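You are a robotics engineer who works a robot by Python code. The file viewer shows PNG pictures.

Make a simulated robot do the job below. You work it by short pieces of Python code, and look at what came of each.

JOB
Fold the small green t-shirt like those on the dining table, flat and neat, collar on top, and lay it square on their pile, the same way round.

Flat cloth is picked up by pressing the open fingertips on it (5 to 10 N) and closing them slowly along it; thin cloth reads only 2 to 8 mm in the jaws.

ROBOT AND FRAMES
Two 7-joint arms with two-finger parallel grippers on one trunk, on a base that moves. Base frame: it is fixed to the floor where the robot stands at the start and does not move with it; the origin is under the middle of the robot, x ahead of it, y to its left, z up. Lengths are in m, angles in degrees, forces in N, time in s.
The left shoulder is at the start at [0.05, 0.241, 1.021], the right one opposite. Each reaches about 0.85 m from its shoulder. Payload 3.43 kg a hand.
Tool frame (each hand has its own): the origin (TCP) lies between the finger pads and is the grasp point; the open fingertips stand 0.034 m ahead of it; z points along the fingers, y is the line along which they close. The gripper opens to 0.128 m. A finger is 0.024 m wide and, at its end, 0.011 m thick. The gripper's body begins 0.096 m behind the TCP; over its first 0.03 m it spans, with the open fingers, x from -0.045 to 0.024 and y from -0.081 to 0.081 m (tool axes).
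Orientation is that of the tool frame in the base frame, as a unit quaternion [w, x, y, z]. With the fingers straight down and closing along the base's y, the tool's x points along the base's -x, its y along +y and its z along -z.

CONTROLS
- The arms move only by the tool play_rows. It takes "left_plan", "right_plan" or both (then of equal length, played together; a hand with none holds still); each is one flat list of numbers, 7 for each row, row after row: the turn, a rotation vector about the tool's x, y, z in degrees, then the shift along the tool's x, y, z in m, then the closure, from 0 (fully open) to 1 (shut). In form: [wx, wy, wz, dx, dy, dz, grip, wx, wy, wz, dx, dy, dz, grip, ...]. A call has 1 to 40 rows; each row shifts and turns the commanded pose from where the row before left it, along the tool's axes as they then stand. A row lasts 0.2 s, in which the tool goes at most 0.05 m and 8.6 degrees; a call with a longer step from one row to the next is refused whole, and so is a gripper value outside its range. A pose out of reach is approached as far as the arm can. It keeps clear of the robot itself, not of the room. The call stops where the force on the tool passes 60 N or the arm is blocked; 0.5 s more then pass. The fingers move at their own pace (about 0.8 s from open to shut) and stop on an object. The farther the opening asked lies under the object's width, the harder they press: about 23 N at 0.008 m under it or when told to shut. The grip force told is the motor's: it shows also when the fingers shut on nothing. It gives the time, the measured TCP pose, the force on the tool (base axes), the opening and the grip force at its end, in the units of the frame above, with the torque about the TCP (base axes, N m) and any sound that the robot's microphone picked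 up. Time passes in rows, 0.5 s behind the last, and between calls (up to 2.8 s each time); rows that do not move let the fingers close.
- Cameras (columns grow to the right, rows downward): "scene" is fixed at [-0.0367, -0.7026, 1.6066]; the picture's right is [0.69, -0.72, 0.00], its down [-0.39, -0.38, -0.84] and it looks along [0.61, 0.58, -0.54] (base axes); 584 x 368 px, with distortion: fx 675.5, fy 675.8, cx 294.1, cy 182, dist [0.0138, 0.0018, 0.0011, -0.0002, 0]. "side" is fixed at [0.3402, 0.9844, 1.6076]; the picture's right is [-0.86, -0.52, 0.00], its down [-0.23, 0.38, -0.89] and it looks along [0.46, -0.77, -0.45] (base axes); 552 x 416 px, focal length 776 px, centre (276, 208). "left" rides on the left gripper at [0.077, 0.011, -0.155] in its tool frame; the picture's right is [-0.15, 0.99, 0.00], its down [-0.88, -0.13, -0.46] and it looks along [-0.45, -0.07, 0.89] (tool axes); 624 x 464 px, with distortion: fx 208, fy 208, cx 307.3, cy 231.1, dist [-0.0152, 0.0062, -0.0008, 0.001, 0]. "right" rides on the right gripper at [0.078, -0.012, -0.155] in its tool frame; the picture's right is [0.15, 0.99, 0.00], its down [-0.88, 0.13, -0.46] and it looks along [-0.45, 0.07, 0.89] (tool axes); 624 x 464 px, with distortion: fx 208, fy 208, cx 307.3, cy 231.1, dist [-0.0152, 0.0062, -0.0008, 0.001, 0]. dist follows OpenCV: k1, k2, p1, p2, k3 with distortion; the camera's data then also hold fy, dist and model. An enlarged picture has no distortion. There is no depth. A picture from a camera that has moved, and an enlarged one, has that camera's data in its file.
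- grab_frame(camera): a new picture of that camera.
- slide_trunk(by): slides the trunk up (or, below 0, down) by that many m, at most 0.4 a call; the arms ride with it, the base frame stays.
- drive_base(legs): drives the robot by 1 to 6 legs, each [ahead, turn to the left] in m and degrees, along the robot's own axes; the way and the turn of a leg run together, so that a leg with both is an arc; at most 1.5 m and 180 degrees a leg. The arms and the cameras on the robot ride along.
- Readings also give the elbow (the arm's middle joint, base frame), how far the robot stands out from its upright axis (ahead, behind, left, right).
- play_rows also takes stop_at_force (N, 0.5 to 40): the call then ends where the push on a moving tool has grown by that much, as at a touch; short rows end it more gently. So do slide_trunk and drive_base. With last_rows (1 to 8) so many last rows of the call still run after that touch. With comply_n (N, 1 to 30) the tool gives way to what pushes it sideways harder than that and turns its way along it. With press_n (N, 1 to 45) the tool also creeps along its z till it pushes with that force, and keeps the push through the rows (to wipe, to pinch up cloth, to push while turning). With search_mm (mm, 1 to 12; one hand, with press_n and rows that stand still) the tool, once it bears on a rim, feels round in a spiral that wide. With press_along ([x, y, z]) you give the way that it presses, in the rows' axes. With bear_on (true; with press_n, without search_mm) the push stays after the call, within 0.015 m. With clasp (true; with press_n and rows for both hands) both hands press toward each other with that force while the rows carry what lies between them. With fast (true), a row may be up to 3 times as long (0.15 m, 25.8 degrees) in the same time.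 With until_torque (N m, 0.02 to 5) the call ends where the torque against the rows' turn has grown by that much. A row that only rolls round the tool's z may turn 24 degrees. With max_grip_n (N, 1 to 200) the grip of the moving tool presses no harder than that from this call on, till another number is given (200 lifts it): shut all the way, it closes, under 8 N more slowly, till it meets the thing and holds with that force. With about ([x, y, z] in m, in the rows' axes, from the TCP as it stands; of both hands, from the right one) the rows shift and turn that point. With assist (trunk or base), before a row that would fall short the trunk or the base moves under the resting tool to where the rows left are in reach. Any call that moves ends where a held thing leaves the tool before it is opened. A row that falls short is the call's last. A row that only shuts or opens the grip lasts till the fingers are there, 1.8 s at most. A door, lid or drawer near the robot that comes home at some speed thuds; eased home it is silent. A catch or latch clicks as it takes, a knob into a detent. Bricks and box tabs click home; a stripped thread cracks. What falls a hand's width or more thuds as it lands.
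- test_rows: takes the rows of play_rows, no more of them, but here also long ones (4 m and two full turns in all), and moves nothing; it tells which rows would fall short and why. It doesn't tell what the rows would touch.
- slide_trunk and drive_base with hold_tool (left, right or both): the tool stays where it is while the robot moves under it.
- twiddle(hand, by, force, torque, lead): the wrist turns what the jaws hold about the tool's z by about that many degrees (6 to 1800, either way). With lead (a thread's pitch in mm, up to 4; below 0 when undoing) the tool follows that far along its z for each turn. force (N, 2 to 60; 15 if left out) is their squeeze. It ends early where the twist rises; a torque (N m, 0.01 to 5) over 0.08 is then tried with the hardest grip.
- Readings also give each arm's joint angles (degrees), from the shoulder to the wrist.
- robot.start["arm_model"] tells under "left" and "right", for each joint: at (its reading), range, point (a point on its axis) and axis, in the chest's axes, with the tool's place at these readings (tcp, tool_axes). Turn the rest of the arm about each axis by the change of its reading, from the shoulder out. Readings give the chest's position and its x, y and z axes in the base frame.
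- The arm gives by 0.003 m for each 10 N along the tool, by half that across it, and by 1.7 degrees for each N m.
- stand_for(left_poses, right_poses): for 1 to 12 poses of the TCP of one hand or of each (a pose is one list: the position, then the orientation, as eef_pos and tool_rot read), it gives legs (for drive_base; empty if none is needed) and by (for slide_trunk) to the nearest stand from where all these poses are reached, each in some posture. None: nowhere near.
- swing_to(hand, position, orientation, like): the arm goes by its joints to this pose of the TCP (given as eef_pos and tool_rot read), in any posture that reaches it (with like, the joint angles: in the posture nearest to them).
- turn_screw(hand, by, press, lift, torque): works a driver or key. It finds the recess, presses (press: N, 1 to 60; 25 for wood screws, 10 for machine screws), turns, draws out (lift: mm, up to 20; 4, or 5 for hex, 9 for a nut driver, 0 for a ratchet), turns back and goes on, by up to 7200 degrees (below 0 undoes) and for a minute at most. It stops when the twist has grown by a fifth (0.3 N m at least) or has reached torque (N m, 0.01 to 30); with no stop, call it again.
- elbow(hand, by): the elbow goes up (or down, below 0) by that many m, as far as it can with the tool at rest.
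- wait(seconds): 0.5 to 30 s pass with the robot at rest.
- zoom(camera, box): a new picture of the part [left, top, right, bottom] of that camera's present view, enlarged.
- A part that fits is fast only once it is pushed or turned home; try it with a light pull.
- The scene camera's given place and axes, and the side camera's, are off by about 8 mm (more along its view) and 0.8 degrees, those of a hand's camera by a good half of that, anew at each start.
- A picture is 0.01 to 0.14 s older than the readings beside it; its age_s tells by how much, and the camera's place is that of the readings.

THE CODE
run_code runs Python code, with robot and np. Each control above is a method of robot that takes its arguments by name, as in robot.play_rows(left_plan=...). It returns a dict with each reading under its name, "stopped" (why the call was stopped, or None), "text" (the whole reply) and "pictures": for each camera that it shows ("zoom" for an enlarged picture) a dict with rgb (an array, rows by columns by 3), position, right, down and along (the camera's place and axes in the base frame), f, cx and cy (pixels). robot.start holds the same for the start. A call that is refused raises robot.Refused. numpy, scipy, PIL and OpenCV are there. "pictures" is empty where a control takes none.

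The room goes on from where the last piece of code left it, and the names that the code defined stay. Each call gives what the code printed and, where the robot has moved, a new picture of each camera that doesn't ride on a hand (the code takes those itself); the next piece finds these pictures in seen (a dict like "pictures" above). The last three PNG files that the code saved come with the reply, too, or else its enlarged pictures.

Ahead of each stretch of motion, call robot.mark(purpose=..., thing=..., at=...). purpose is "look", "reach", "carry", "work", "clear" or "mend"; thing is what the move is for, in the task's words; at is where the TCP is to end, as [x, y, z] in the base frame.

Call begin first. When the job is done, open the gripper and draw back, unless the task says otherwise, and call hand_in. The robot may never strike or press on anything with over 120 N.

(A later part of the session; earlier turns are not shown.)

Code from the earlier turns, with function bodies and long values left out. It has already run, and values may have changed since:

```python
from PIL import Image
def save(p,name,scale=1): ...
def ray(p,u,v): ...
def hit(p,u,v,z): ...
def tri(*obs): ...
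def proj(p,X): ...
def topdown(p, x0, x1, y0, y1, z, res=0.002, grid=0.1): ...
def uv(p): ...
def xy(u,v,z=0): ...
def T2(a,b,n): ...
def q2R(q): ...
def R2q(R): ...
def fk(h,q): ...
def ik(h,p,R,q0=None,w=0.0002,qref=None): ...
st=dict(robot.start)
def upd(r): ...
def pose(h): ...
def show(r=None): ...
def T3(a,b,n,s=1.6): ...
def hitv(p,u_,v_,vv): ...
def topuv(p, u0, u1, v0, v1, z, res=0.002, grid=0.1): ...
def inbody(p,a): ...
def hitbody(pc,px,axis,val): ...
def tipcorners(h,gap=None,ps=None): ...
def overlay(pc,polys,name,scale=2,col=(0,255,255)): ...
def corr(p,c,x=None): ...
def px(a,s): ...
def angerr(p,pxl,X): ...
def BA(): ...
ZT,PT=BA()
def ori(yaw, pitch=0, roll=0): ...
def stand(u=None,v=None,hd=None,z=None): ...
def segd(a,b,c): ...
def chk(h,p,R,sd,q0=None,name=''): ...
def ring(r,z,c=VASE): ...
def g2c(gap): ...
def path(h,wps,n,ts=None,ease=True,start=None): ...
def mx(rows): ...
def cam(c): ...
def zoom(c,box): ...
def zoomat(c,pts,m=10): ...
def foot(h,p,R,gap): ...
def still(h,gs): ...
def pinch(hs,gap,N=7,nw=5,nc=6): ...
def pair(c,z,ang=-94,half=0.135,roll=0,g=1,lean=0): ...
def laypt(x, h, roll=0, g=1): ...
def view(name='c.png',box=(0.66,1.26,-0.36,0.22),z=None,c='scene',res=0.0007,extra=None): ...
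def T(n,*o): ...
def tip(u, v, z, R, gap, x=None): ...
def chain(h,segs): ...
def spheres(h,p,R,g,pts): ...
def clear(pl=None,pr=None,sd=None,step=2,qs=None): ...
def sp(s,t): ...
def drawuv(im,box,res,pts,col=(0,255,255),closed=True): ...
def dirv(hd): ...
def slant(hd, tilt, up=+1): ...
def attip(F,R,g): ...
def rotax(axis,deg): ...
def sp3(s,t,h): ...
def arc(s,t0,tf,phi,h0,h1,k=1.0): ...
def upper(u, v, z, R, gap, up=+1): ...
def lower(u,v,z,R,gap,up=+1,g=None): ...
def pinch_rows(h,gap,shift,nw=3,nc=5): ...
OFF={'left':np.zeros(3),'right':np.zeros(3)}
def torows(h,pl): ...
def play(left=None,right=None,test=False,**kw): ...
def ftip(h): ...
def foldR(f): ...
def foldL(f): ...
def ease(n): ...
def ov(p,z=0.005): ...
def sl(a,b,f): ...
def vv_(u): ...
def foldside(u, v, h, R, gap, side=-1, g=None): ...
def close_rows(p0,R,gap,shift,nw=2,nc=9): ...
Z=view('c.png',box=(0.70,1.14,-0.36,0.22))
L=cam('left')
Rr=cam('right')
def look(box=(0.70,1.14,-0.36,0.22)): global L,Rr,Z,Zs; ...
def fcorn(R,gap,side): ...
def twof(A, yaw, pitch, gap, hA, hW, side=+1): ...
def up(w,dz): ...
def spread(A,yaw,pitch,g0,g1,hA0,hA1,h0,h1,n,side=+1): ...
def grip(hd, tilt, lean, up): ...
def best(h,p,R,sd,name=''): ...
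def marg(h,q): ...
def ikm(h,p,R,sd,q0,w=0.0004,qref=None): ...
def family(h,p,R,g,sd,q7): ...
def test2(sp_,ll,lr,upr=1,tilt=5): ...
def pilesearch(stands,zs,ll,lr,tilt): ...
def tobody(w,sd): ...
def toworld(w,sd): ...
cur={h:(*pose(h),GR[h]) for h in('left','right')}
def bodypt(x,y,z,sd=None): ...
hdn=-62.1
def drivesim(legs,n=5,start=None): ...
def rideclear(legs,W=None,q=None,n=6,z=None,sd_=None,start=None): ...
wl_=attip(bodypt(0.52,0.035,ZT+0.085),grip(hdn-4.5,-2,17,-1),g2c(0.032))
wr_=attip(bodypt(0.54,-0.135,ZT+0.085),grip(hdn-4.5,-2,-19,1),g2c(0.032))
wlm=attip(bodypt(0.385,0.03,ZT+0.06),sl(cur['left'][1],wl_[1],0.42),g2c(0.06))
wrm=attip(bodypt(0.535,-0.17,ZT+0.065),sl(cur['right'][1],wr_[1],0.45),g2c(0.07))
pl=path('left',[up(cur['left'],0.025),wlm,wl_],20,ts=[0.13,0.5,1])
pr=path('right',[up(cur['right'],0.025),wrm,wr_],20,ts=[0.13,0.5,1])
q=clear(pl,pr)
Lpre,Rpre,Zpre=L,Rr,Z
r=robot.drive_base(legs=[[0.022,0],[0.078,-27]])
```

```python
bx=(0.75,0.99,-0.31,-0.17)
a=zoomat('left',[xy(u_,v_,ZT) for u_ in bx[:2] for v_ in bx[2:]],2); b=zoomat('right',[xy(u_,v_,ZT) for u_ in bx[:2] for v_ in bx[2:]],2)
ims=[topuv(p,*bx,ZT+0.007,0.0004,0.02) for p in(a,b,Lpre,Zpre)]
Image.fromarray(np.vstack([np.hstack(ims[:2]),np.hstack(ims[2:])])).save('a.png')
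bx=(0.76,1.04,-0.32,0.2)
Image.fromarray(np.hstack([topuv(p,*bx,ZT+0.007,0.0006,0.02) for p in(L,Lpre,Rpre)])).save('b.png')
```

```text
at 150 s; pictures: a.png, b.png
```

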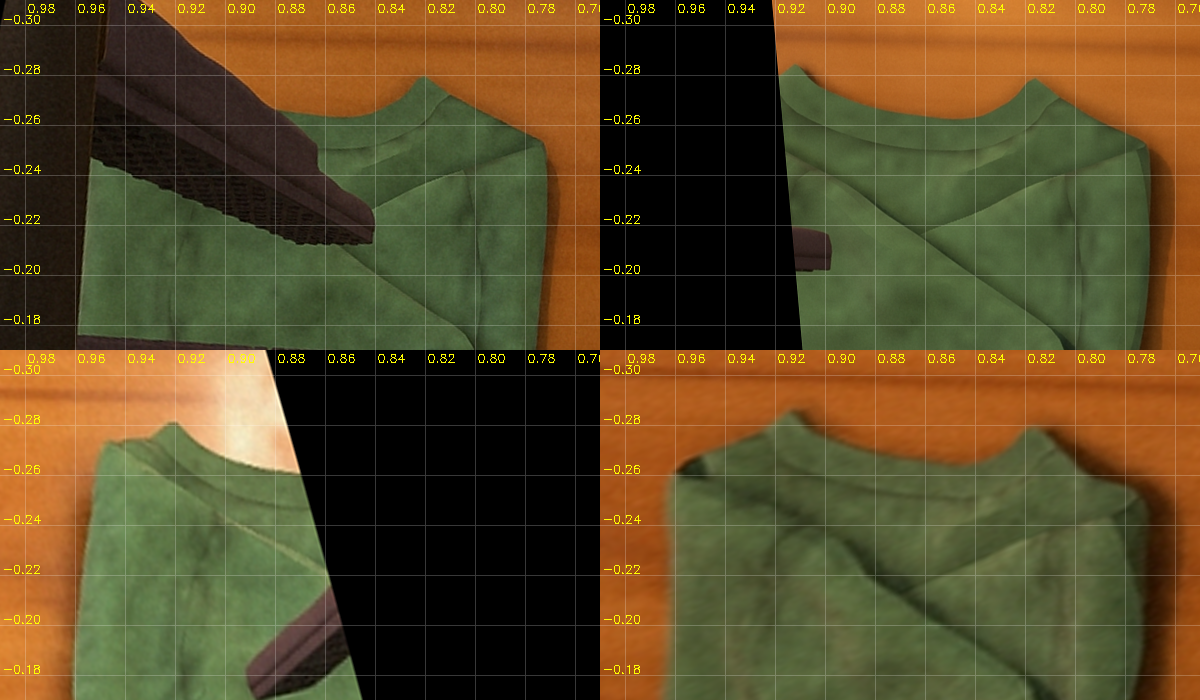

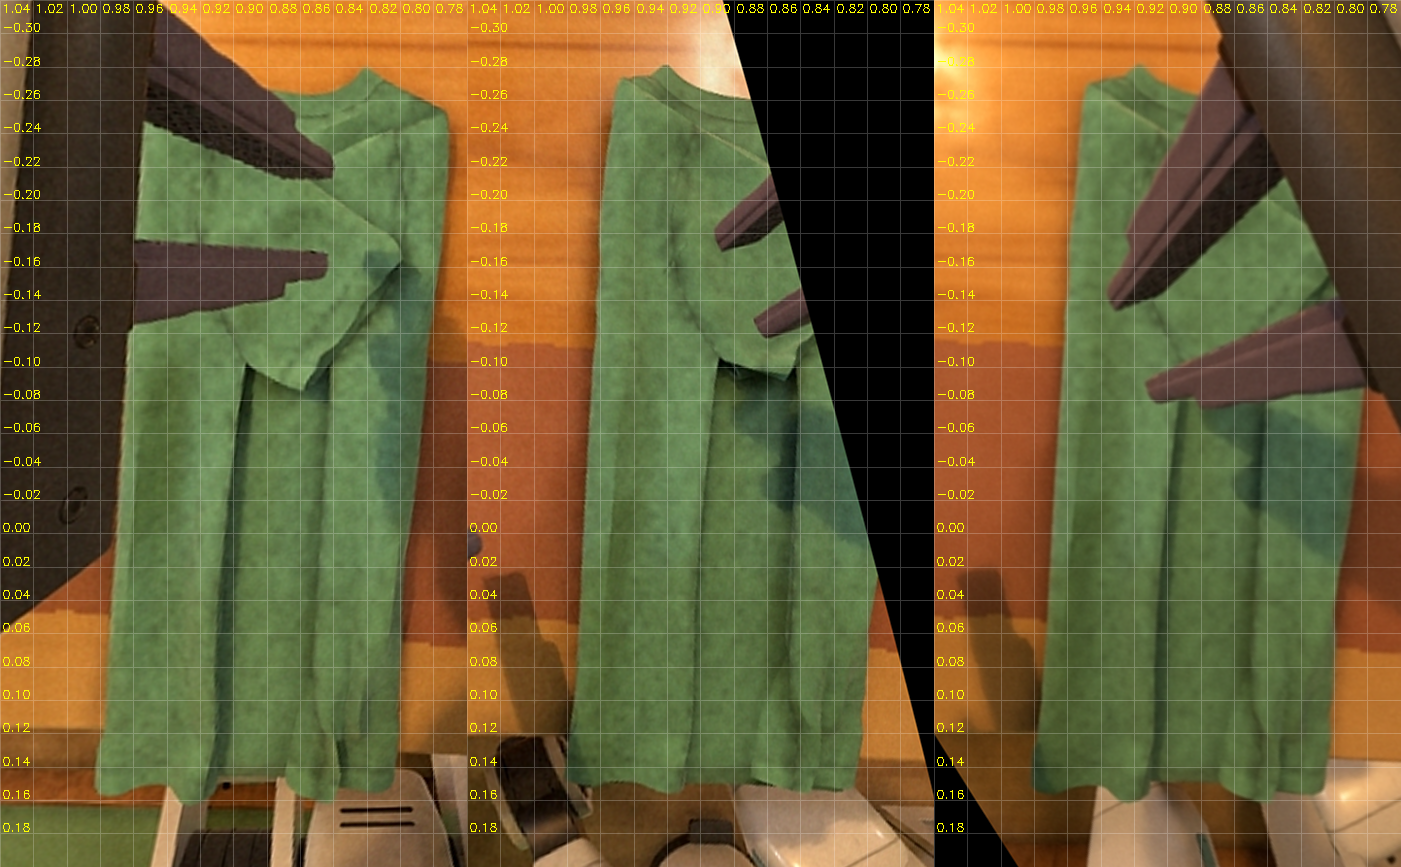

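```python
SH=dict(H=np.array([0.896,0.155]),ang=-94.6); ax=-94.6
GAP=0.032
def pinchpose(s,t,h,R,gap):
    # middle between the two fingers' lowest corners over (s,t), their mean height h above the table
    cs=[fcorn(R,gap,sd_)[np.argsort(fcorn(R,gap,sd_)[:,2])[:2]].mean(0) for sd_ in(-1,1)]
    return (sp3(s,t,h)-np.mean(cs,0),R,g2c(gap))
RLp=grip(ax,-4,17,-1); RRp=grip(ax,-4,-17,1)
wl=pinchpose(0.4005,0.074,0.001,RLp,GAP); wr=pinchpose(0.401,-0.072,0.001,RRp,GAP)
pl=path('left',[up(wl,0.03)],8); pr=path('right',[up(wr,0.03)],8)
q=clear(pl+[wl],pr+[wr],step=1); play(pl+[wl],pr+[wr],test=True)
robot.mark(purpose='reach',thing='small green t-shirt (shoulders)',at=list(wr[0]))
play(pl,pr)
def footpic(ws,gap,bx,z=0.006,res_=0.0003,name='a.png'):
    ims=[]
    for h in('left','right'):
        p=zoomat(h,[xy(u_,v_,ZT) for u_ in bx[:2] for v_ in bx[2:]],2); im=topuv(p,*bx,ZT+z,res_,0.02)
        for w in ws:
            for sd_ in(-1,1):
                C=w[0]+fcorn(w[1],gap,sd_)[[0,1,3,2]]; drawuv(im,bx,res_,[uv(x)[:2] for x in C])
        ims.append(im); globals()['Z'+h]=p
    Image.fromarray(np.hstack(ims)).save(name)
footpic([wl,wr],GAP,(0.75,0.98,-0.31,-0.17))
```

```text
{'arms': (np.float64(0.026), 7, (25, 25)), 'obs': (np.float64(0.05), 4, 'left', 34), 'ik': (np.float64(0.0), 8, 'right')} {'left': array([  86.,   19., -101.,   51.,  -67.,   75.,  -67.]), 'right': array([ 85.,  12., -97.,  56., -75.,  70., -43.])}
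[(0.3, 0.03), (0.4, 0.03)] every row is in reach
t 151.8 stopped None base [0.6707, 0.5564, -71.4] uv [0.807 0.329] chest z 1.1014 out [0.67, 0.28, 0.4, 0.36]
  left tcp uv [ 0.9368 -0.2526  0.8252] F [1.5, -0.1, 1.2] gap 0.031 gf 0.1 elb uv [ 1.1384 -0.0108  1.109 ] q [92.6, 19.3, -108.1, 53.0, -59.8, 74.3, -67.3]
  right tcp uv [ 0.7928 -0.2413  0.825 ] F [-1.9, -2.4, -0.9] gap 0.031 gf 0.0 elb uv [ 0.5245 -0.0259  1.045 ] q [78.6, 12.5, -78.1, 57.6, -90.2, 81.6, -40.7]
at 152 s; pictures: scene, side, a.png
```

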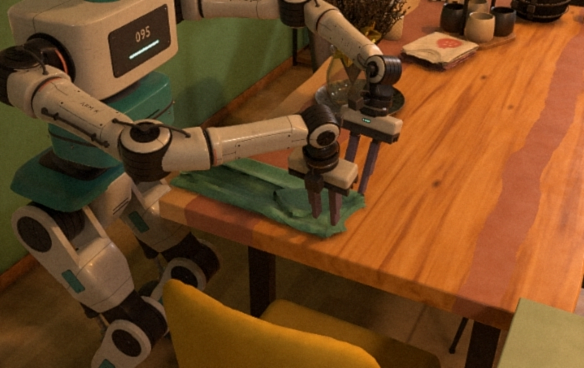

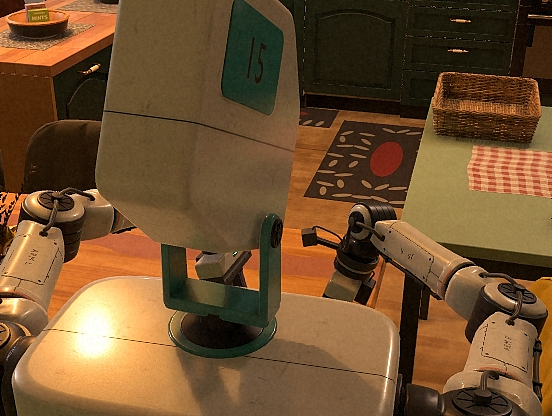

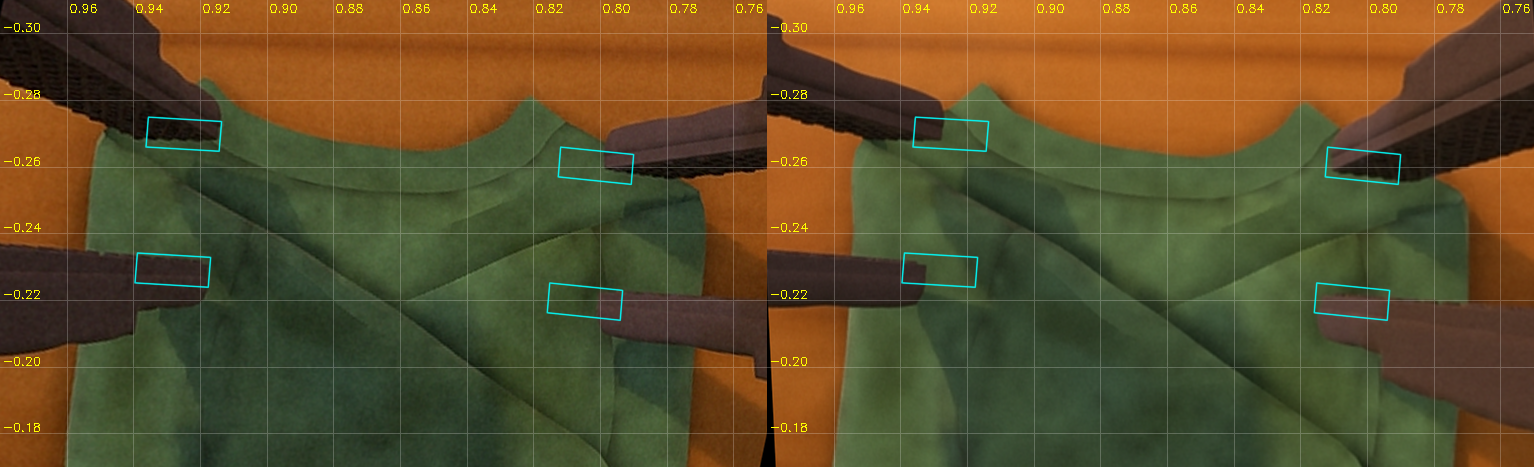

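```python
wl=pinchpose(0.3995,0.074,0.0005,RLp,GAP); wr=pinchpose(0.400,-0.072,0.0005,RRp,GAP)
pl=path('left',[wl],5)+[wl]*2; pr=path('right',[wr],5)+[wr]*2
play(pl,pr)
for h in('left','right'):
    p,R=pose(h); print(h,st.get(h+'_mean force'),[round((p+fcorn(R,GAP,s_))[:,2].min()-ZT,4) for s_ in(-1,1)],st[h+'_ft_torque'])
a=zoom('left',[220,110,400,245]); b=zoom('right',[220,110,400,245])
Image.fromarray(np.hstack([a['rgb'],b['rgb']])).save('a.png')
```

```text
t 153.2 stopped None base [0.6707, 0.5564, -71.4] uv [0.807 0.329] chest z 1.1016 out [0.66, 0.28, 0.39, 0.36]
  left tcp uv [ 0.9362 -0.2521  0.7985] F [2.3, -0.5, 9.7] gap 0.0308 gf 0.0 elb uv [ 1.135  -0.0118  1.094 ] q [89.7, 18.6, -108.3, 51.7, -60.8, 72.0, -68.4]
  right tcp uv [ 0.793  -0.2408  0.7986] F [-1.0, -1.0, 4.6] gap 0.0308 gf 0.0 elb uv [ 0.5263 -0.0234  1.032 ] q [76.2, 12.2, -78.9, 56.7, -91.3, 78.8, -42.0]
left [2.29, -0.65, 8.96] [np.float64(0.0026), np.float64(0.0052)] [0.3, 0.16, 0.07]
right [-0.95, -0.93, 3.99] [np.float64(0.0054), np.float64(0.0026)] [-0.04, -0.19, 0.11]
at 153 s; pictures: scene, side, a.png
```

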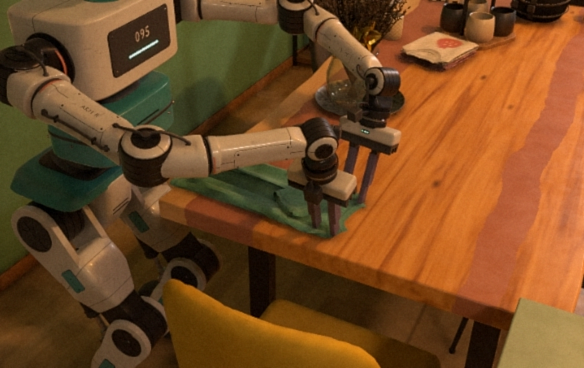

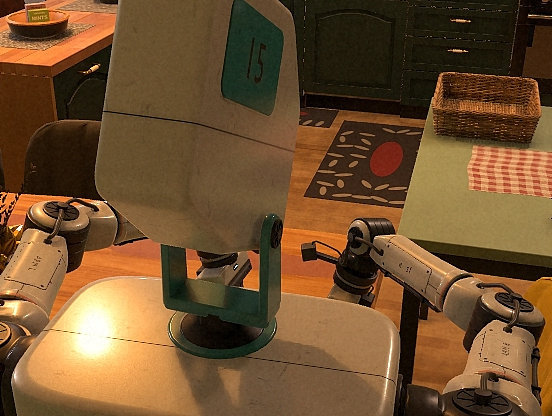

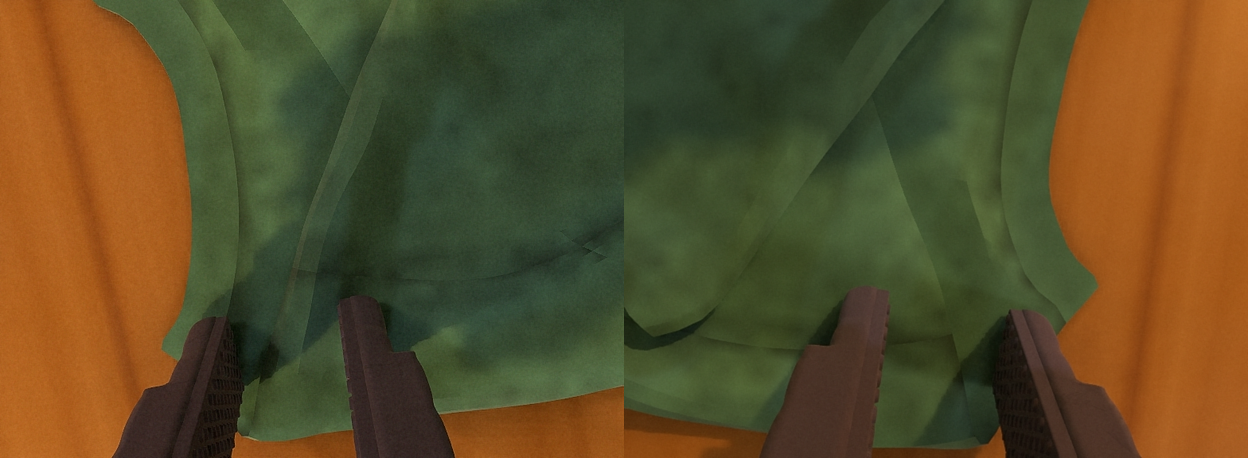

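```python
print(OFF)
sh=-dirv(ax)*0.012
pl=close_rows(wl[0],RLp,GAP,sh,nw=1); pr=close_rows(wr[0]-[0,0,0.0007],RRp,GAP,sh,nw=1)
robot.mark(purpose='work',thing='small green t-shirt (pinch the shoulders)',at=list(pr[-1][0]))
play(pl,pr)
a=zoom('left',[220,110,400,245]); b=zoom('right',[220,110,400,245])
Image.fromarray(np.hstack([a['rgb'],b['rgb']])).save('a.png')
c=zoom('scene',[290,175,380,245]); save(c,'b.png',1)
```

```text
{'left': array([ 0.0001,  0.0006, -0.0037]), 'right': array([-0.0001,  0.0003, -0.0038])}
t 155.7 stopped None base [0.6707, 0.5564, -71.4] uv [0.807 0.329] chest z 1.1015 out [0.66, 0.28, 0.4, 0.36]
  left tcp uv [ 0.9366 -0.2414  0.7989] F [1.1, -3.2, 7.1] gap 0.004 gf 8.2 elb uv [ 1.1454 -0.0088  1.097 ] q [90.4, 20.5, -108.6, 56.0, -61.3, 71.3, -66.4]
  right tcp uv [ 0.7951 -0.2302  0.799 ] F [-0.3, -2.4, 6.3] gap 0.0027 gf 9.7 elb uv [ 0.5194 -0.0222  1.031 ] q [76.0, 13.4, -79.3, 60.6, -91.8, 78.8, -39.1]
at 156 s; pictures: scene, side, a.png, b.png
```

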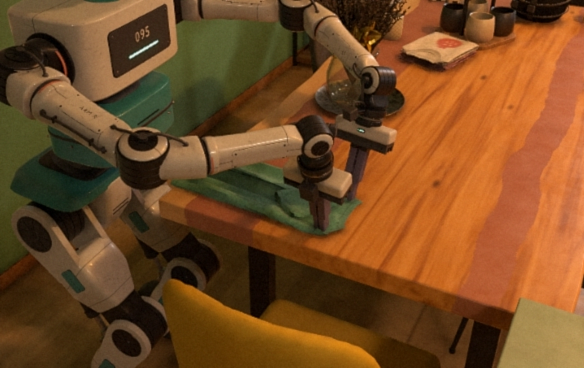

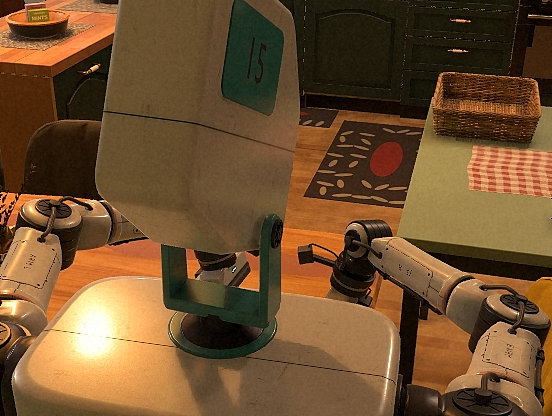

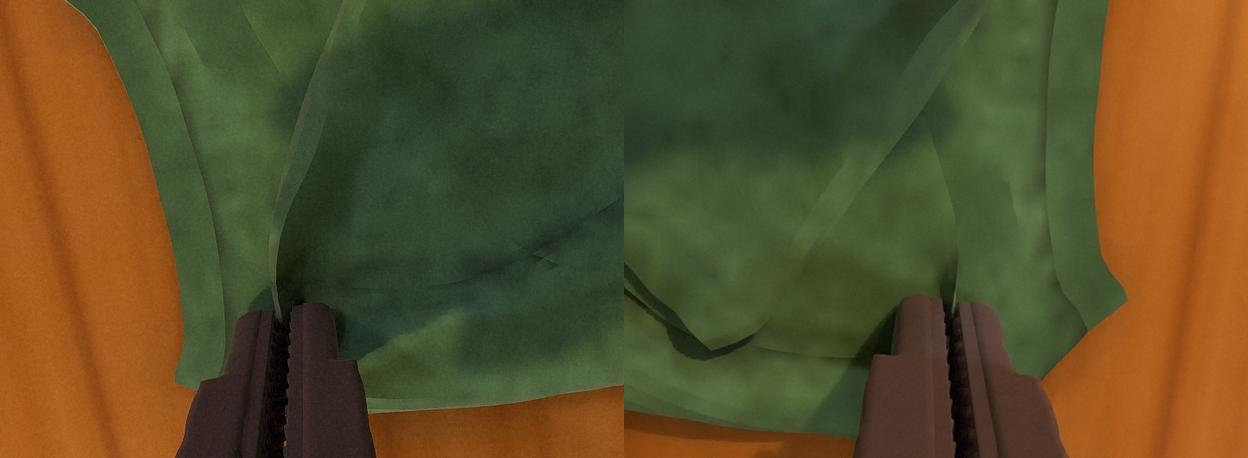

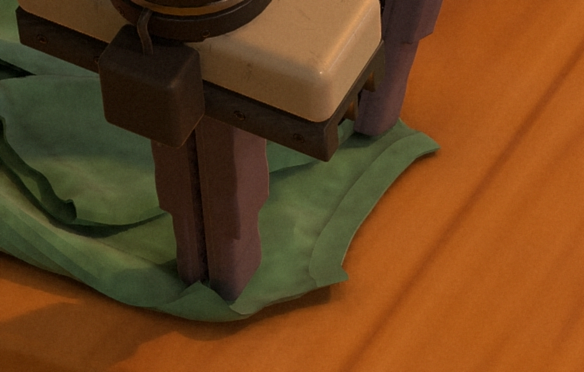

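```python
def st_(p): 
    q=uv(p)[:2]-SH['H']; a=np.radians(SH['ang']); return np.array([q@[np.cos(a),np.sin(a)],q@[-np.sin(a),np.cos(a)],p[2]-ZT])
FL0=st_(ftip('left')); FR0=st_(ftip('right')); print(FL0,FR0)
def both(s,h,tilt,dt=0,g=1,ds=0):
    return attip(sp3(s+ds,FL0[1]+dt,h),grip(ax,tilt,17,-1),g),attip(sp3(s-ds,FR0[1]+dt,h),grip(ax,tilt,-17,1),g)
w1=both(0.386,0.02,-5); w2=both(0.372,0.06,-8)
pl=path('left',[w1[0],w2[0]],7); pr=path('right',[w1[1],w2[1]],7)
clear(pl,pr)
robot.mark(purpose='work',thing='small green t-shirt (half fold)',at=list(pr[-1][0]))
play(pl,pr)
def look2(sb=[200,130,380,245],hb=[150,40,470,280]):
    global a,b,c
    a=zoom('left',hb); b=zoom('right',hb)
    Image.fromarray(np.hstack([a['rgb'],b['rgb']])).save('a.png')
    c=zoom('scene',sb); save(c,'b.png',2)
look2()
```

```text
[0.3896 0.0623 0.008 ] [ 0.3899 -0.0599  0.008 ]
{'arms': (np.float64(0.024), 0, (25, 25)), 'obs': (np.float64(0.049), 2, 'left', 34), 'ik': (np.float64(0.0), 6, 'right')} {'left': array([  93.,   22., -103.,   58.,  -62.,   81.,  -62.]), 'right': array([ 86.,  15., -88.,  62., -77.,  80., -37.])}
t 157.5 stopped None base [0.6707, 0.5564, -71.4] uv [0.807 0.329] chest z 1.1014 out [0.65, 0.28, 0.41, 0.37]
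  left tcp uv [ 0.9376 -0.2271  0.8517] F [3.1, -2.1, -1.4] gap 0.0032 gf 7.1 elb uv [ 1.1513 -0.0065  1.122 ] q [95.2, 21.7, -106.8, 58.0, -58.7, 79.3, -63.5]
  right tcp uv [ 0.797  -0.215   0.8509] F [-0.3, -1.5, -1.5] gap 0.0025 gf 8.9 elb uv [ 0.5182 -0.026   1.054 ] q [80.2, 13.7, -76.9, 62.0, -86.8, 86.3, -36.3]
at 158 s; pictures: scene, side, a.png, b.png
```

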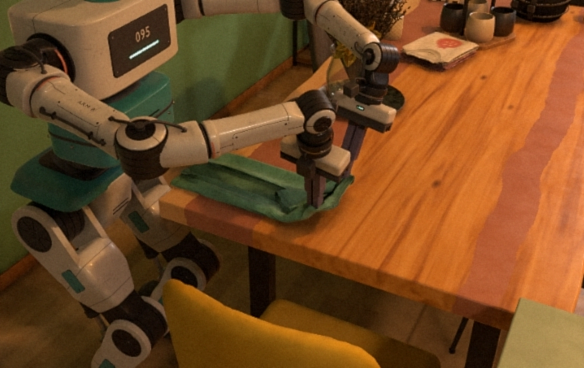

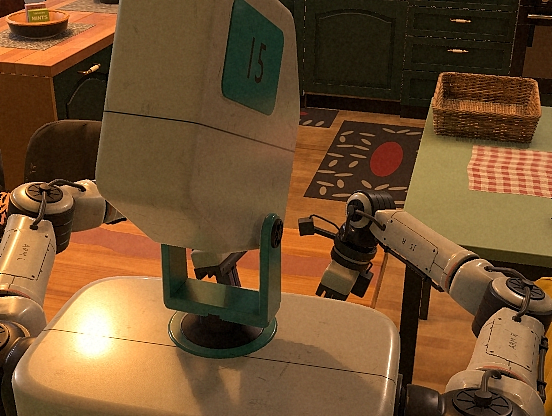

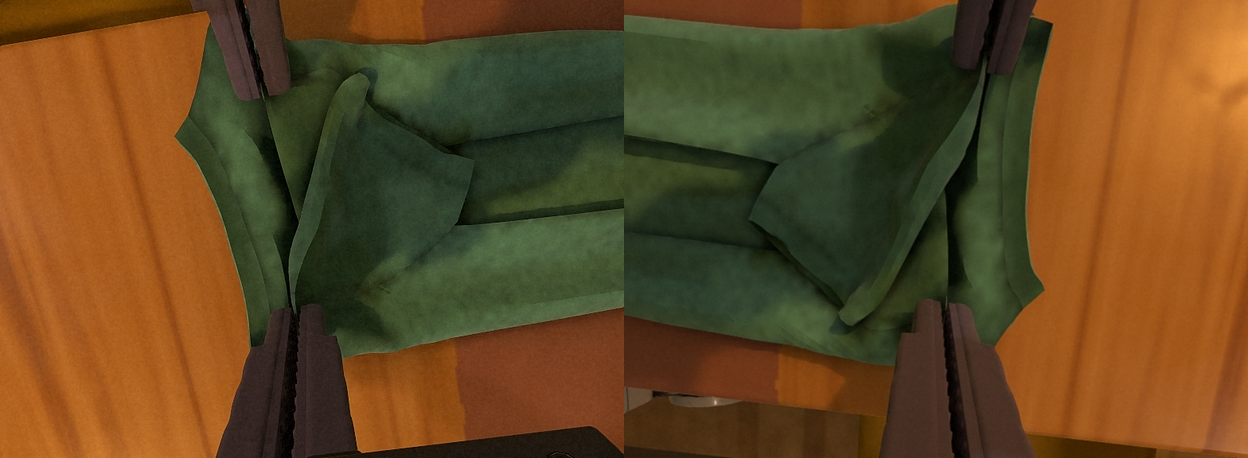

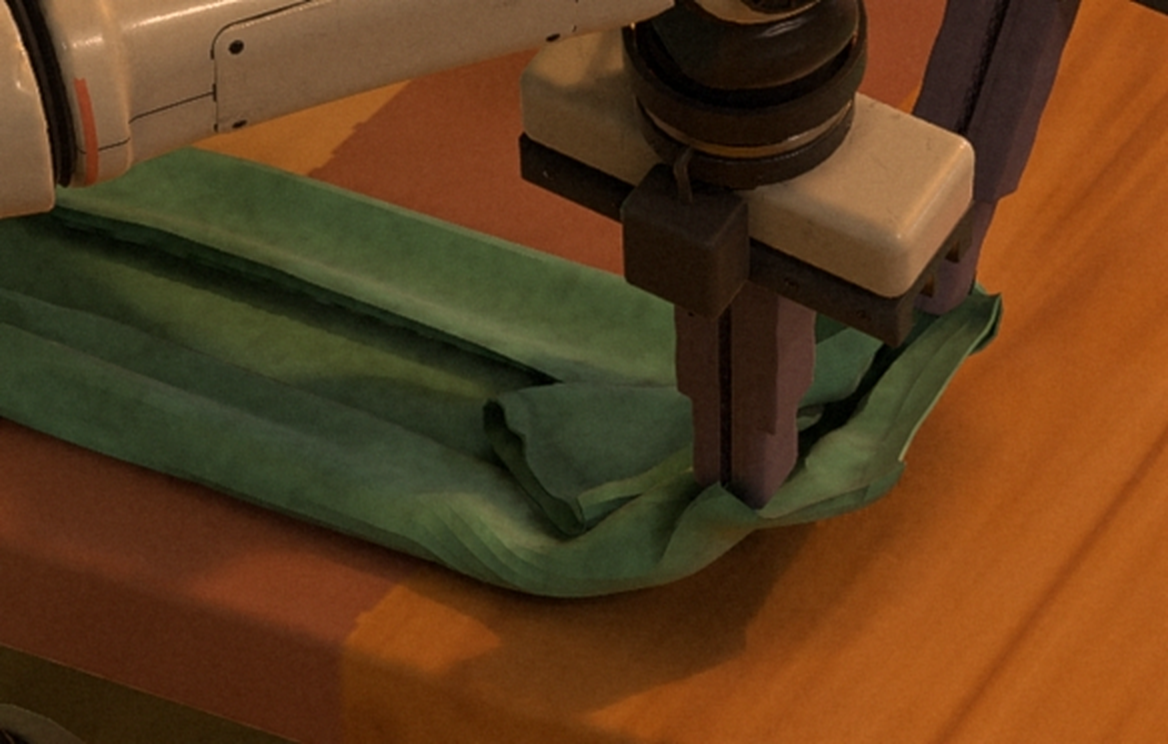

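```python
w3=both(0.345,0.115,-8,dt=0.003); w4=both(0.305,0.15,-4,dt=0.008)
pl=path('left',[w3[0],w4[0]],8); pr=path('right',[w3[1],w4[1]],8)
q=clear(pl,pr,step=1); play(pl,pr,test=True)
print(uv(fk('left',q['left'])[2][3]@stand()[1]+stand()[0]))
back=0.2
rideclear([(-back,0)],dict(left=pl[-1],right=pr[-1]),q)
e=drivesim([(-back,0)])[-1]
for z in(1.10,1.02):
  sd=stand(*e,z)
  s0=[toworld(tobody(w,stand()),sd) for w in(pl[-1],pr[-1])]; print(st_(s0[0][0]+s0[0][1][:,2]*0.034))
  for tilt in(25,32,40):
    we=both(0.028,0.025,tilt)
    clear(path('left',[we[0]],10,start=s0[0]),path('right',[we[1]],10,start=s0[1]),sd,qs=q)
```

```text
{'arms': (np.float64(0.023), 0, (25, 25)), 'obs': (np.float64(0.023), 7, 'left', 34), 'ik': (np.float64(0.0), 7, 'right')} {'left': array([104.,  37., -99.,  87., -64.,  82., -48.]), 'right': array([ 99.,  22., -91.,  87., -72.,  78., -20.])}
[(1.2, 0.0174), (1.2, 0.0174)] every row is in reach
[1.2266 0.0384 1.1599]
end [  0.803   0.529 -88.9  ] obs (np.float64(0.022), 34, np.float64(0.716)) wall 0.516
[0.1086 0.0509 0.1486]
{'arms': (np.float64(0.024), 0, (25, 25)), 'obs': (np.float64(0.165), 0, 'left', 34), 'ik': (np.float64(0.0), 9, 'right')} {'left': array([  88.,   63., -107.,  135., -124.,   53.,  -18.]), 'right': array([  91.,   19., -108.,  126., -131.,   71.,   29.])}
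{'arms': (np.float64(0.024), 0, (25, 25)), 'obs': (np.float64(0.165), 0, 'left', 34), 'ik': (np.float64(0.0), 9, 'right')} {'left': array([  83.,   65., -107.,  139., -139.,   52.,  -11.]), 'right': array([  90.,   17., -111.,  128., -141.,   77.,   35.])}
{'arms': (np.float64(0.024), 0, (25, 25)), 'obs': (np.float64(0.165), 0, 'left', 34), 'ik': (np.float64(0.0051), 9, 'left')} {'left': array([  76.,   68., -107.,  141., -156.,   50.,   -6.]), 'right': array([  88.,   12., -116.,  130., -151.,   84.,   40.])}
[0.1086 0.0509 0.0686]
{'arms': (np.float64(0.024), 0, (25, 25)), 'obs': (np.float64(0.145), 0, 'left', 32), 'ik': (np.float64(0.0), 9, 'right')} {'left': array([ 100.,   65., -102.,  137., -106.,   60.,  -22.]), 'right': array([ 102.,   21., -101.,  128., -115.,   72.,   26.])}
{'arms': (np.float64(0.024), 0, (25, 25)), 'obs': (np.float64(0.146), 0, 'left', 32), 'ik': (np.float64(0.0047), 9, 'left')} {'left': array([  97.,   67., -102.,  141., -116.,   58.,  -19.]), 'right': array([ 102.,   18., -103.,  132., -125.,   77.,   32.])}
{'arms': (np.float64(0.024), 0, (25, 25)), 'obs': (np.float64(0.146), 0, 'left', 32), 'ik': (np.float64(0.0192), 9, 'left')} {'left': array([  93.,   69., -101.,  141., -123.,   53.,  -21.]), 'right': array([ 101.,   14., -107.,  135., -135.,   84.,   39.])}
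at 158 s; pictures: scene, side
```

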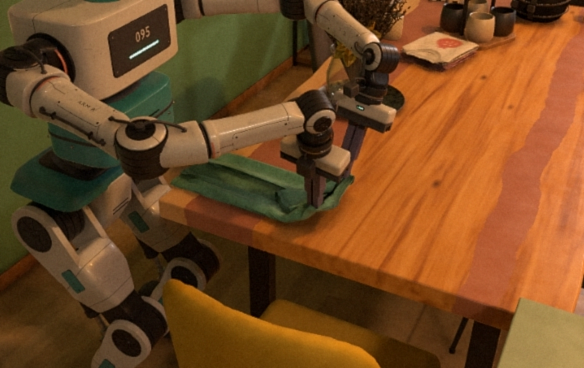

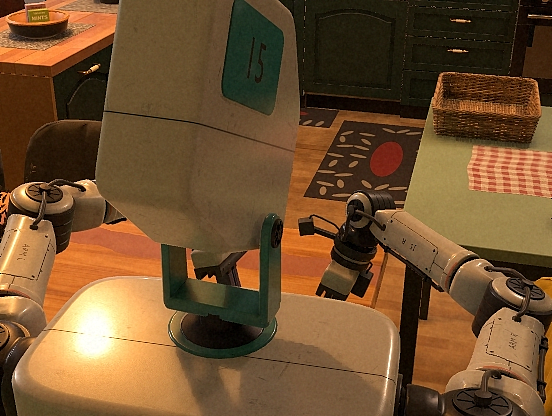

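```python
w3=both(0.348,0.105,-9,dt=0.003); w4=both(0.313,0.14,-8,dt=0.008)
pl=path('left',[w3[0],w4[0]],6); pr=path('right',[w3[1],w4[1]],6)
q=clear(pl,pr,step=1)
play(pl,pr)
look2(sb=[190,100,380,245],hb=[120,20,500,300])
rideclear([(-0.21,0)])
```

```text
{'arms': (np.float64(0.024), 0, (25, 25)), 'obs': (np.float64(0.03), 5, 'left', 34), 'ik': (np.float64(0.0), 5, 'right')} {'left': array([ 102.,   34., -100.,   79.,  -61.,   84.,  -51.]), 'right': array([ 96.,  20., -89.,  80., -71.,  82., -23.])}
t 159.2 stopped None base [0.6707, 0.5564, -71.4] uv [0.807 0.329] chest z 1.1009 out [0.6, 0.28, 0.46, 0.39]
  left tcp uv [ 0.9498 -0.168   0.9309] F [2.7, -2.0, 1.6] gap 0.0032 gf 7.0 elb uv [1.2039 0.0272 1.174 ] q [106.7, 32.5, -106.9, 78.9, -56.1, 81.6, -52.8]
  right tcp uv [ 0.8077 -0.1567  0.9309] F [-1.9, -0.1, -1.3] gap 0.0025 gf 9.6 elb uv [ 0.4906 -0.0236  1.083 ] q [85.5, 18.8, -73.5, 80.1, -82.7, 91.3, -21.2]
end [  0.803   0.539 -88.9  ] obs (np.float64(0.043), 34, np.float64(0.716)) wall 0.506
at 159 s; pictures: scene, side, a.png, b.png
```

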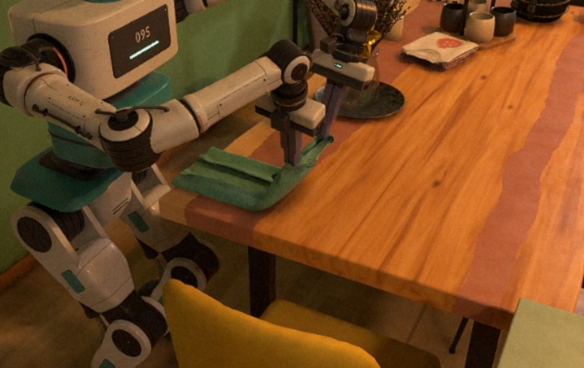

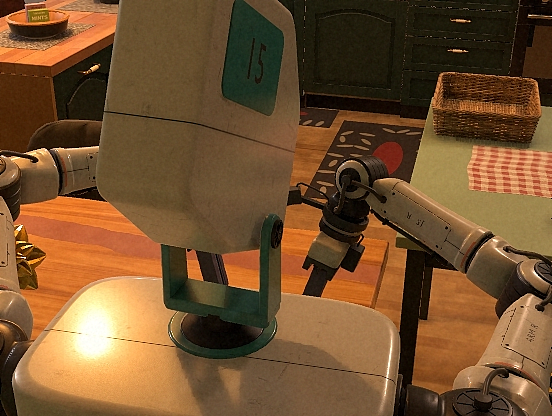

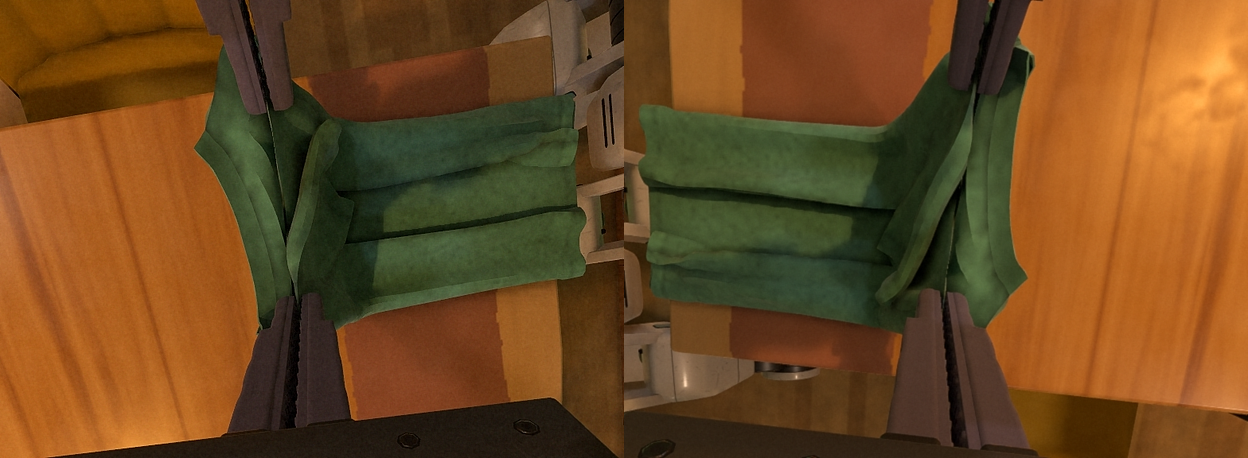

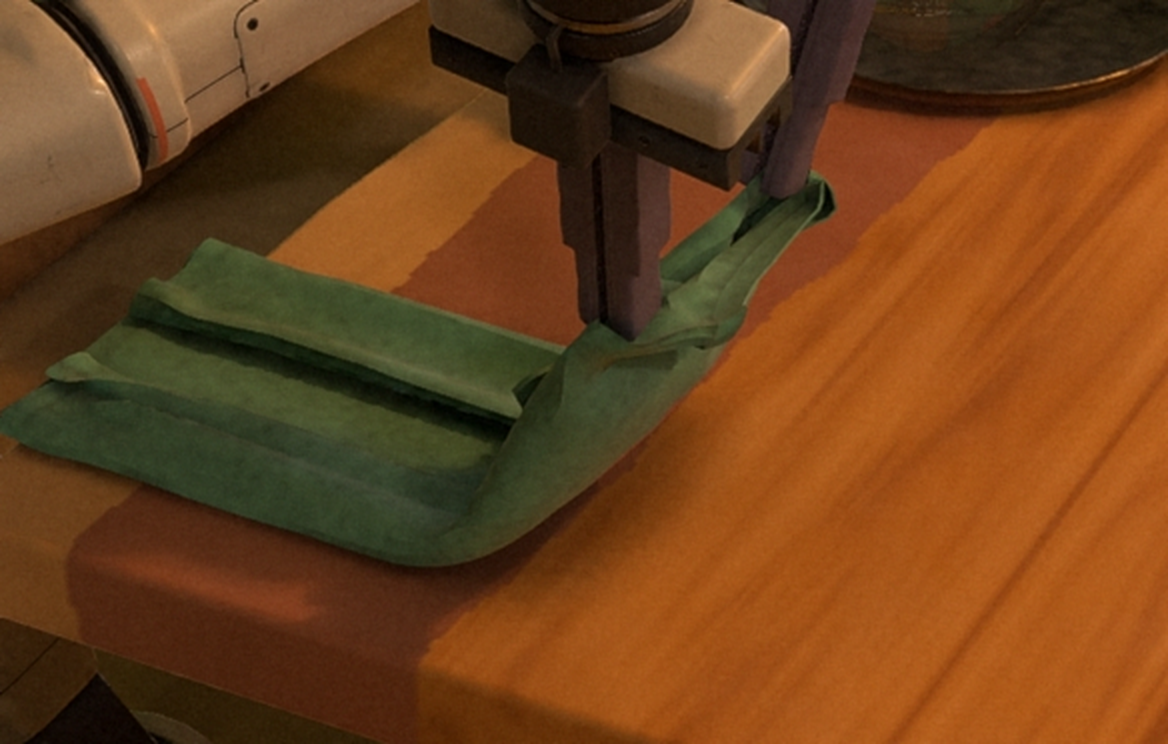

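```python
robot.mark(purpose='work',thing='small green t-shirt (half fold)',at=list(pose('right')[0]-stand()[1][0]*0.205))
r=robot.drive_base(legs=[[-0.205,0]]); upd(r); show()
print(st_(ftip('left')),st_(ftip('right')))
look2(sb=[160,70,350,230],hb=[120,20,500,300])
```

```text
t 165.2 stopped stopped in leg 1: the robot was blocked (the scanner: something stands in the base's way); the commanded pose is now the measured one base [0.6197, 0.704, -71.1] uv [0.8027 0.4851] chest z 1.1009 out [0.59, 0.28, 0.46, 0.39]
  left tcp uv [ 0.9465 -0.013   0.9308] F [1.5, -2.7, 1.3] gap 0.0032 gf 6.8 elb uv [1.2004 0.1825 1.174 ] q [106.8, 32.3, -107.0, 79.0, -56.3, 81.5, -52.6]
  right tcp uv [ 0.8057 -0.0022  0.9305] F [-0.5, -2.3, -0.1] gap 0.0025 gf 9.8 elb uv [0.4887 0.1301 1.084 ] q [85.7, 18.5, -73.7, 79.9, -82.9, 91.5, -21.1]
[0.1588 0.054  0.1401] [ 0.1594 -0.0675  0.1398]
at 165 s; pictures: scene, side, a.png, b.png
```

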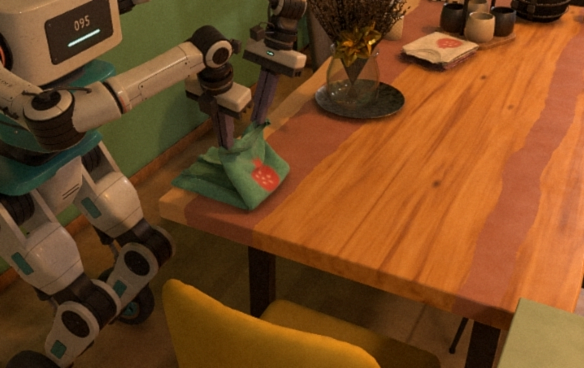

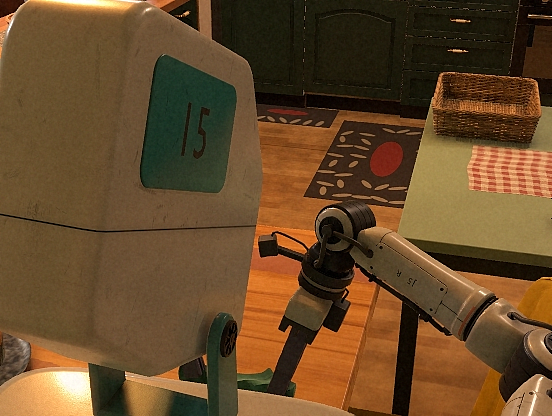

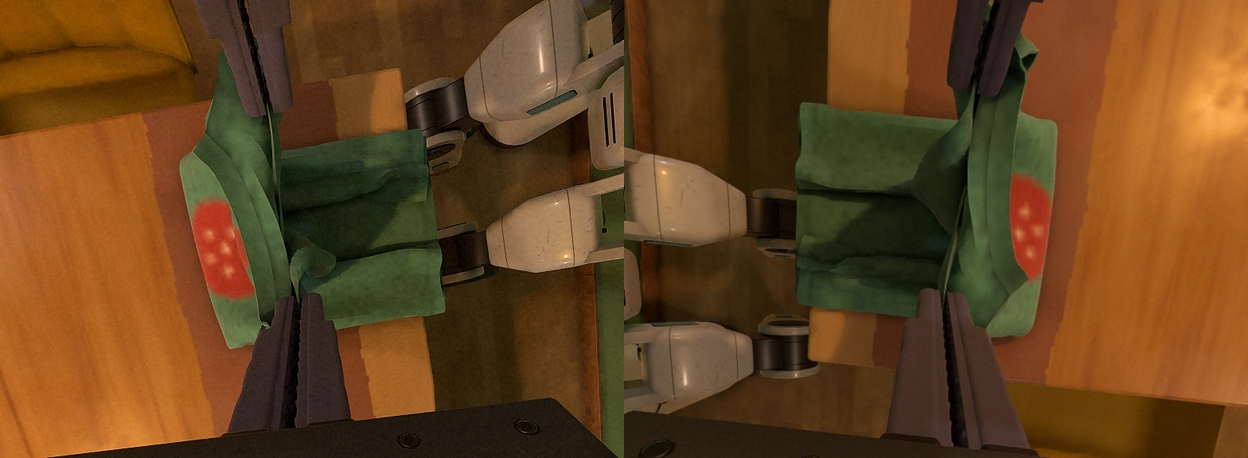

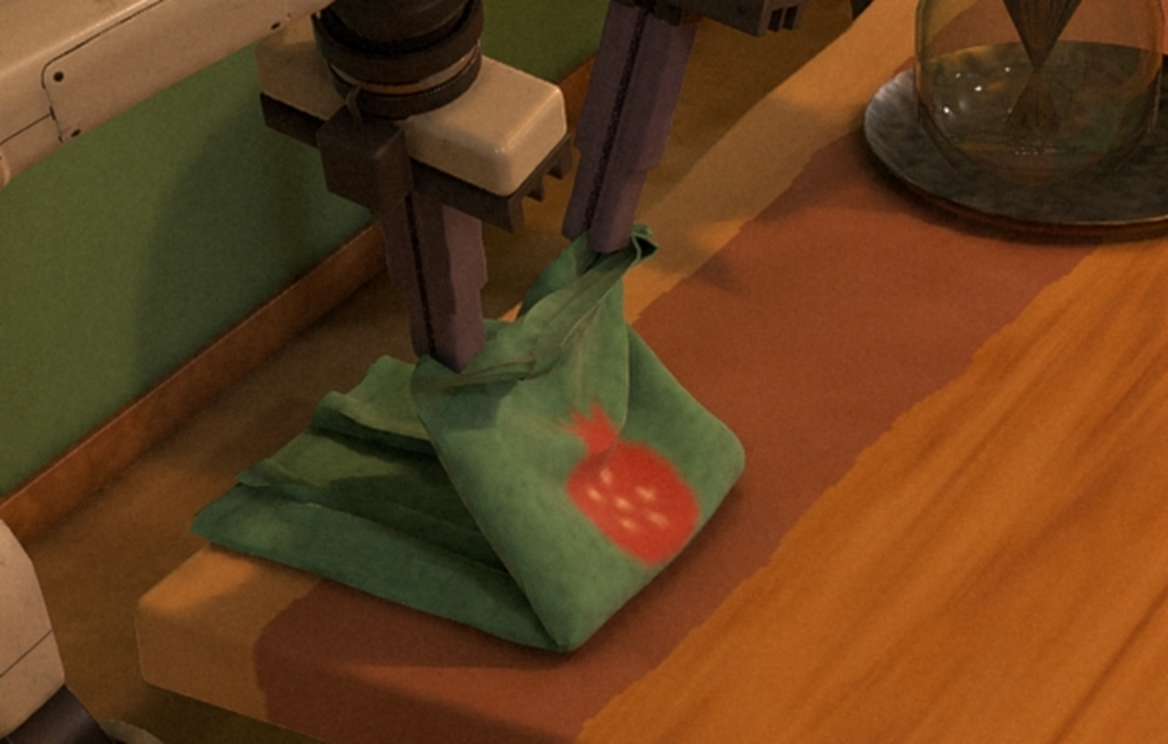

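```python
print(r['text'][-500:])
for n,q_ in dict(foldN=(568,650),foldF=(738,478),hemN=(193,528),hemF=(385,358)).items():
    print(n,st_(hit(c,*px(q_,2),ZT+0.005)).round(3))
w5=both(0.095,0.128,2,dt=-0.002); w6=both(0.056,0.085,8); w7=both(0.036,0.03,10)
pl=path('left',[w5[0],w6[0],w7[0]],14); pr=path('right',[w5[1],w6[1],w7[1]],14)
q=clear(pl,pr,step=1); play(pl,pr,test=True)
```

```text
e: 9.8
right_joint angles: [85.7, 18.5, -73.7, 79.9, -82.9, 91.5, -21.1]
right_elbow: [0.427, 0.271, 1.084]
trunk travel left (down, up): [-0.272, 0.129]
robot x, y, heading: [0.6197, 0.704, -71.1]
stands out: [0.59, 0.28, 0.46, 0.39]
chest position: [0.62, 0.7054, 1.1009]
chest axes: [[0.3205, -0.9473, 0.0], [0.9473, 0.3205, 0.0], [0.0, 0.0, 1.0]]
stops so far: 1
stopped in leg 1: the robot was blocked (the scanner: something stands in the base's way); the commanded pose is now the measured one
foldN [ 0.227 -0.081  0.005]
foldF [0.219 0.089 0.005]
hemN [ 0.01  -0.088  0.005]
hemF [-0.008  0.097  0.005]
{'arms': (np.float64(0.023), 1, (25, 25)), 'obs': (np.float64(0.136), 1, 'left', 34), 'ik': (np.float64(0.0), 13, 'right')} {'left': array([  94.,   59., -107.,  130.,  -99.,   59.,  -26.]), 'right': array([  92.,   23., -104.,  123., -111.,   65.,   20.])}
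[(2.3, 0.0183), (2.2, 0.0184)] every row is in reach
at 165 s; pictures: scene, side
```

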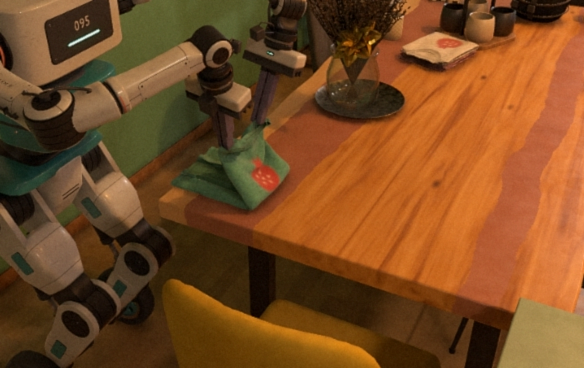

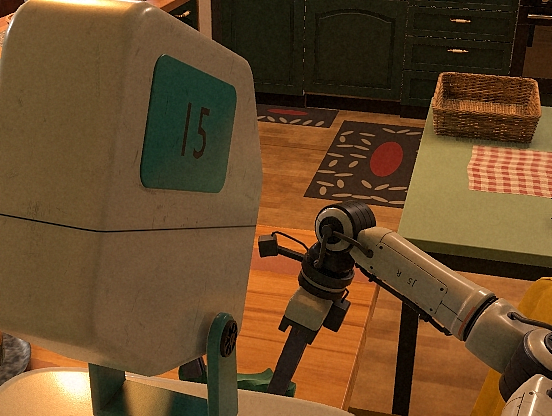

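```python
w5a=both(0.125,0.15,-3,dt=-0.003); w5=both(0.087,0.127,2,dt=0); w6=both(0.057,0.088,7,dt=0.001)
pl=path('left',[w5a[0],w5[0],w6[0]],10); pr=path('right',[w5a[1],w5[1],w6[1]],10)
robot.mark(purpose='work',thing='small green t-shirt (half fold)',at=list(pr[-1][0]))
play(pl,pr)
look2(sb=[160,100,320,230],hb=[120,20,500,300])
```

```text
t 167.5 stopped None base [0.6197, 0.704, -71.1] uv [0.8027 0.4851] chest z 1.1008 out [0.45, 0.28, 0.55, 0.41]
  left tcp uv [0.9648 0.0973 0.8785] F [1.7, -0.4, 3.0] gap 0.0032 gf 7.2 elb uv [1.293  0.2634 1.162 ] q [111.0, 54.9, -114.0, 123.9, -80.6, 59.9, -32.3]
  right tcp uv [0.8231 0.108  0.8794] F [0.1, -1.2, -0.6] gap 0.0025 gf 9.2 elb uv [0.4588 0.1416 1.062 ] q [81.6, 24.6, -81.1, 117.9, -103.3, 82.3, 7.0]
at 168 s; pictures: scene, side, a.png, b.png
```

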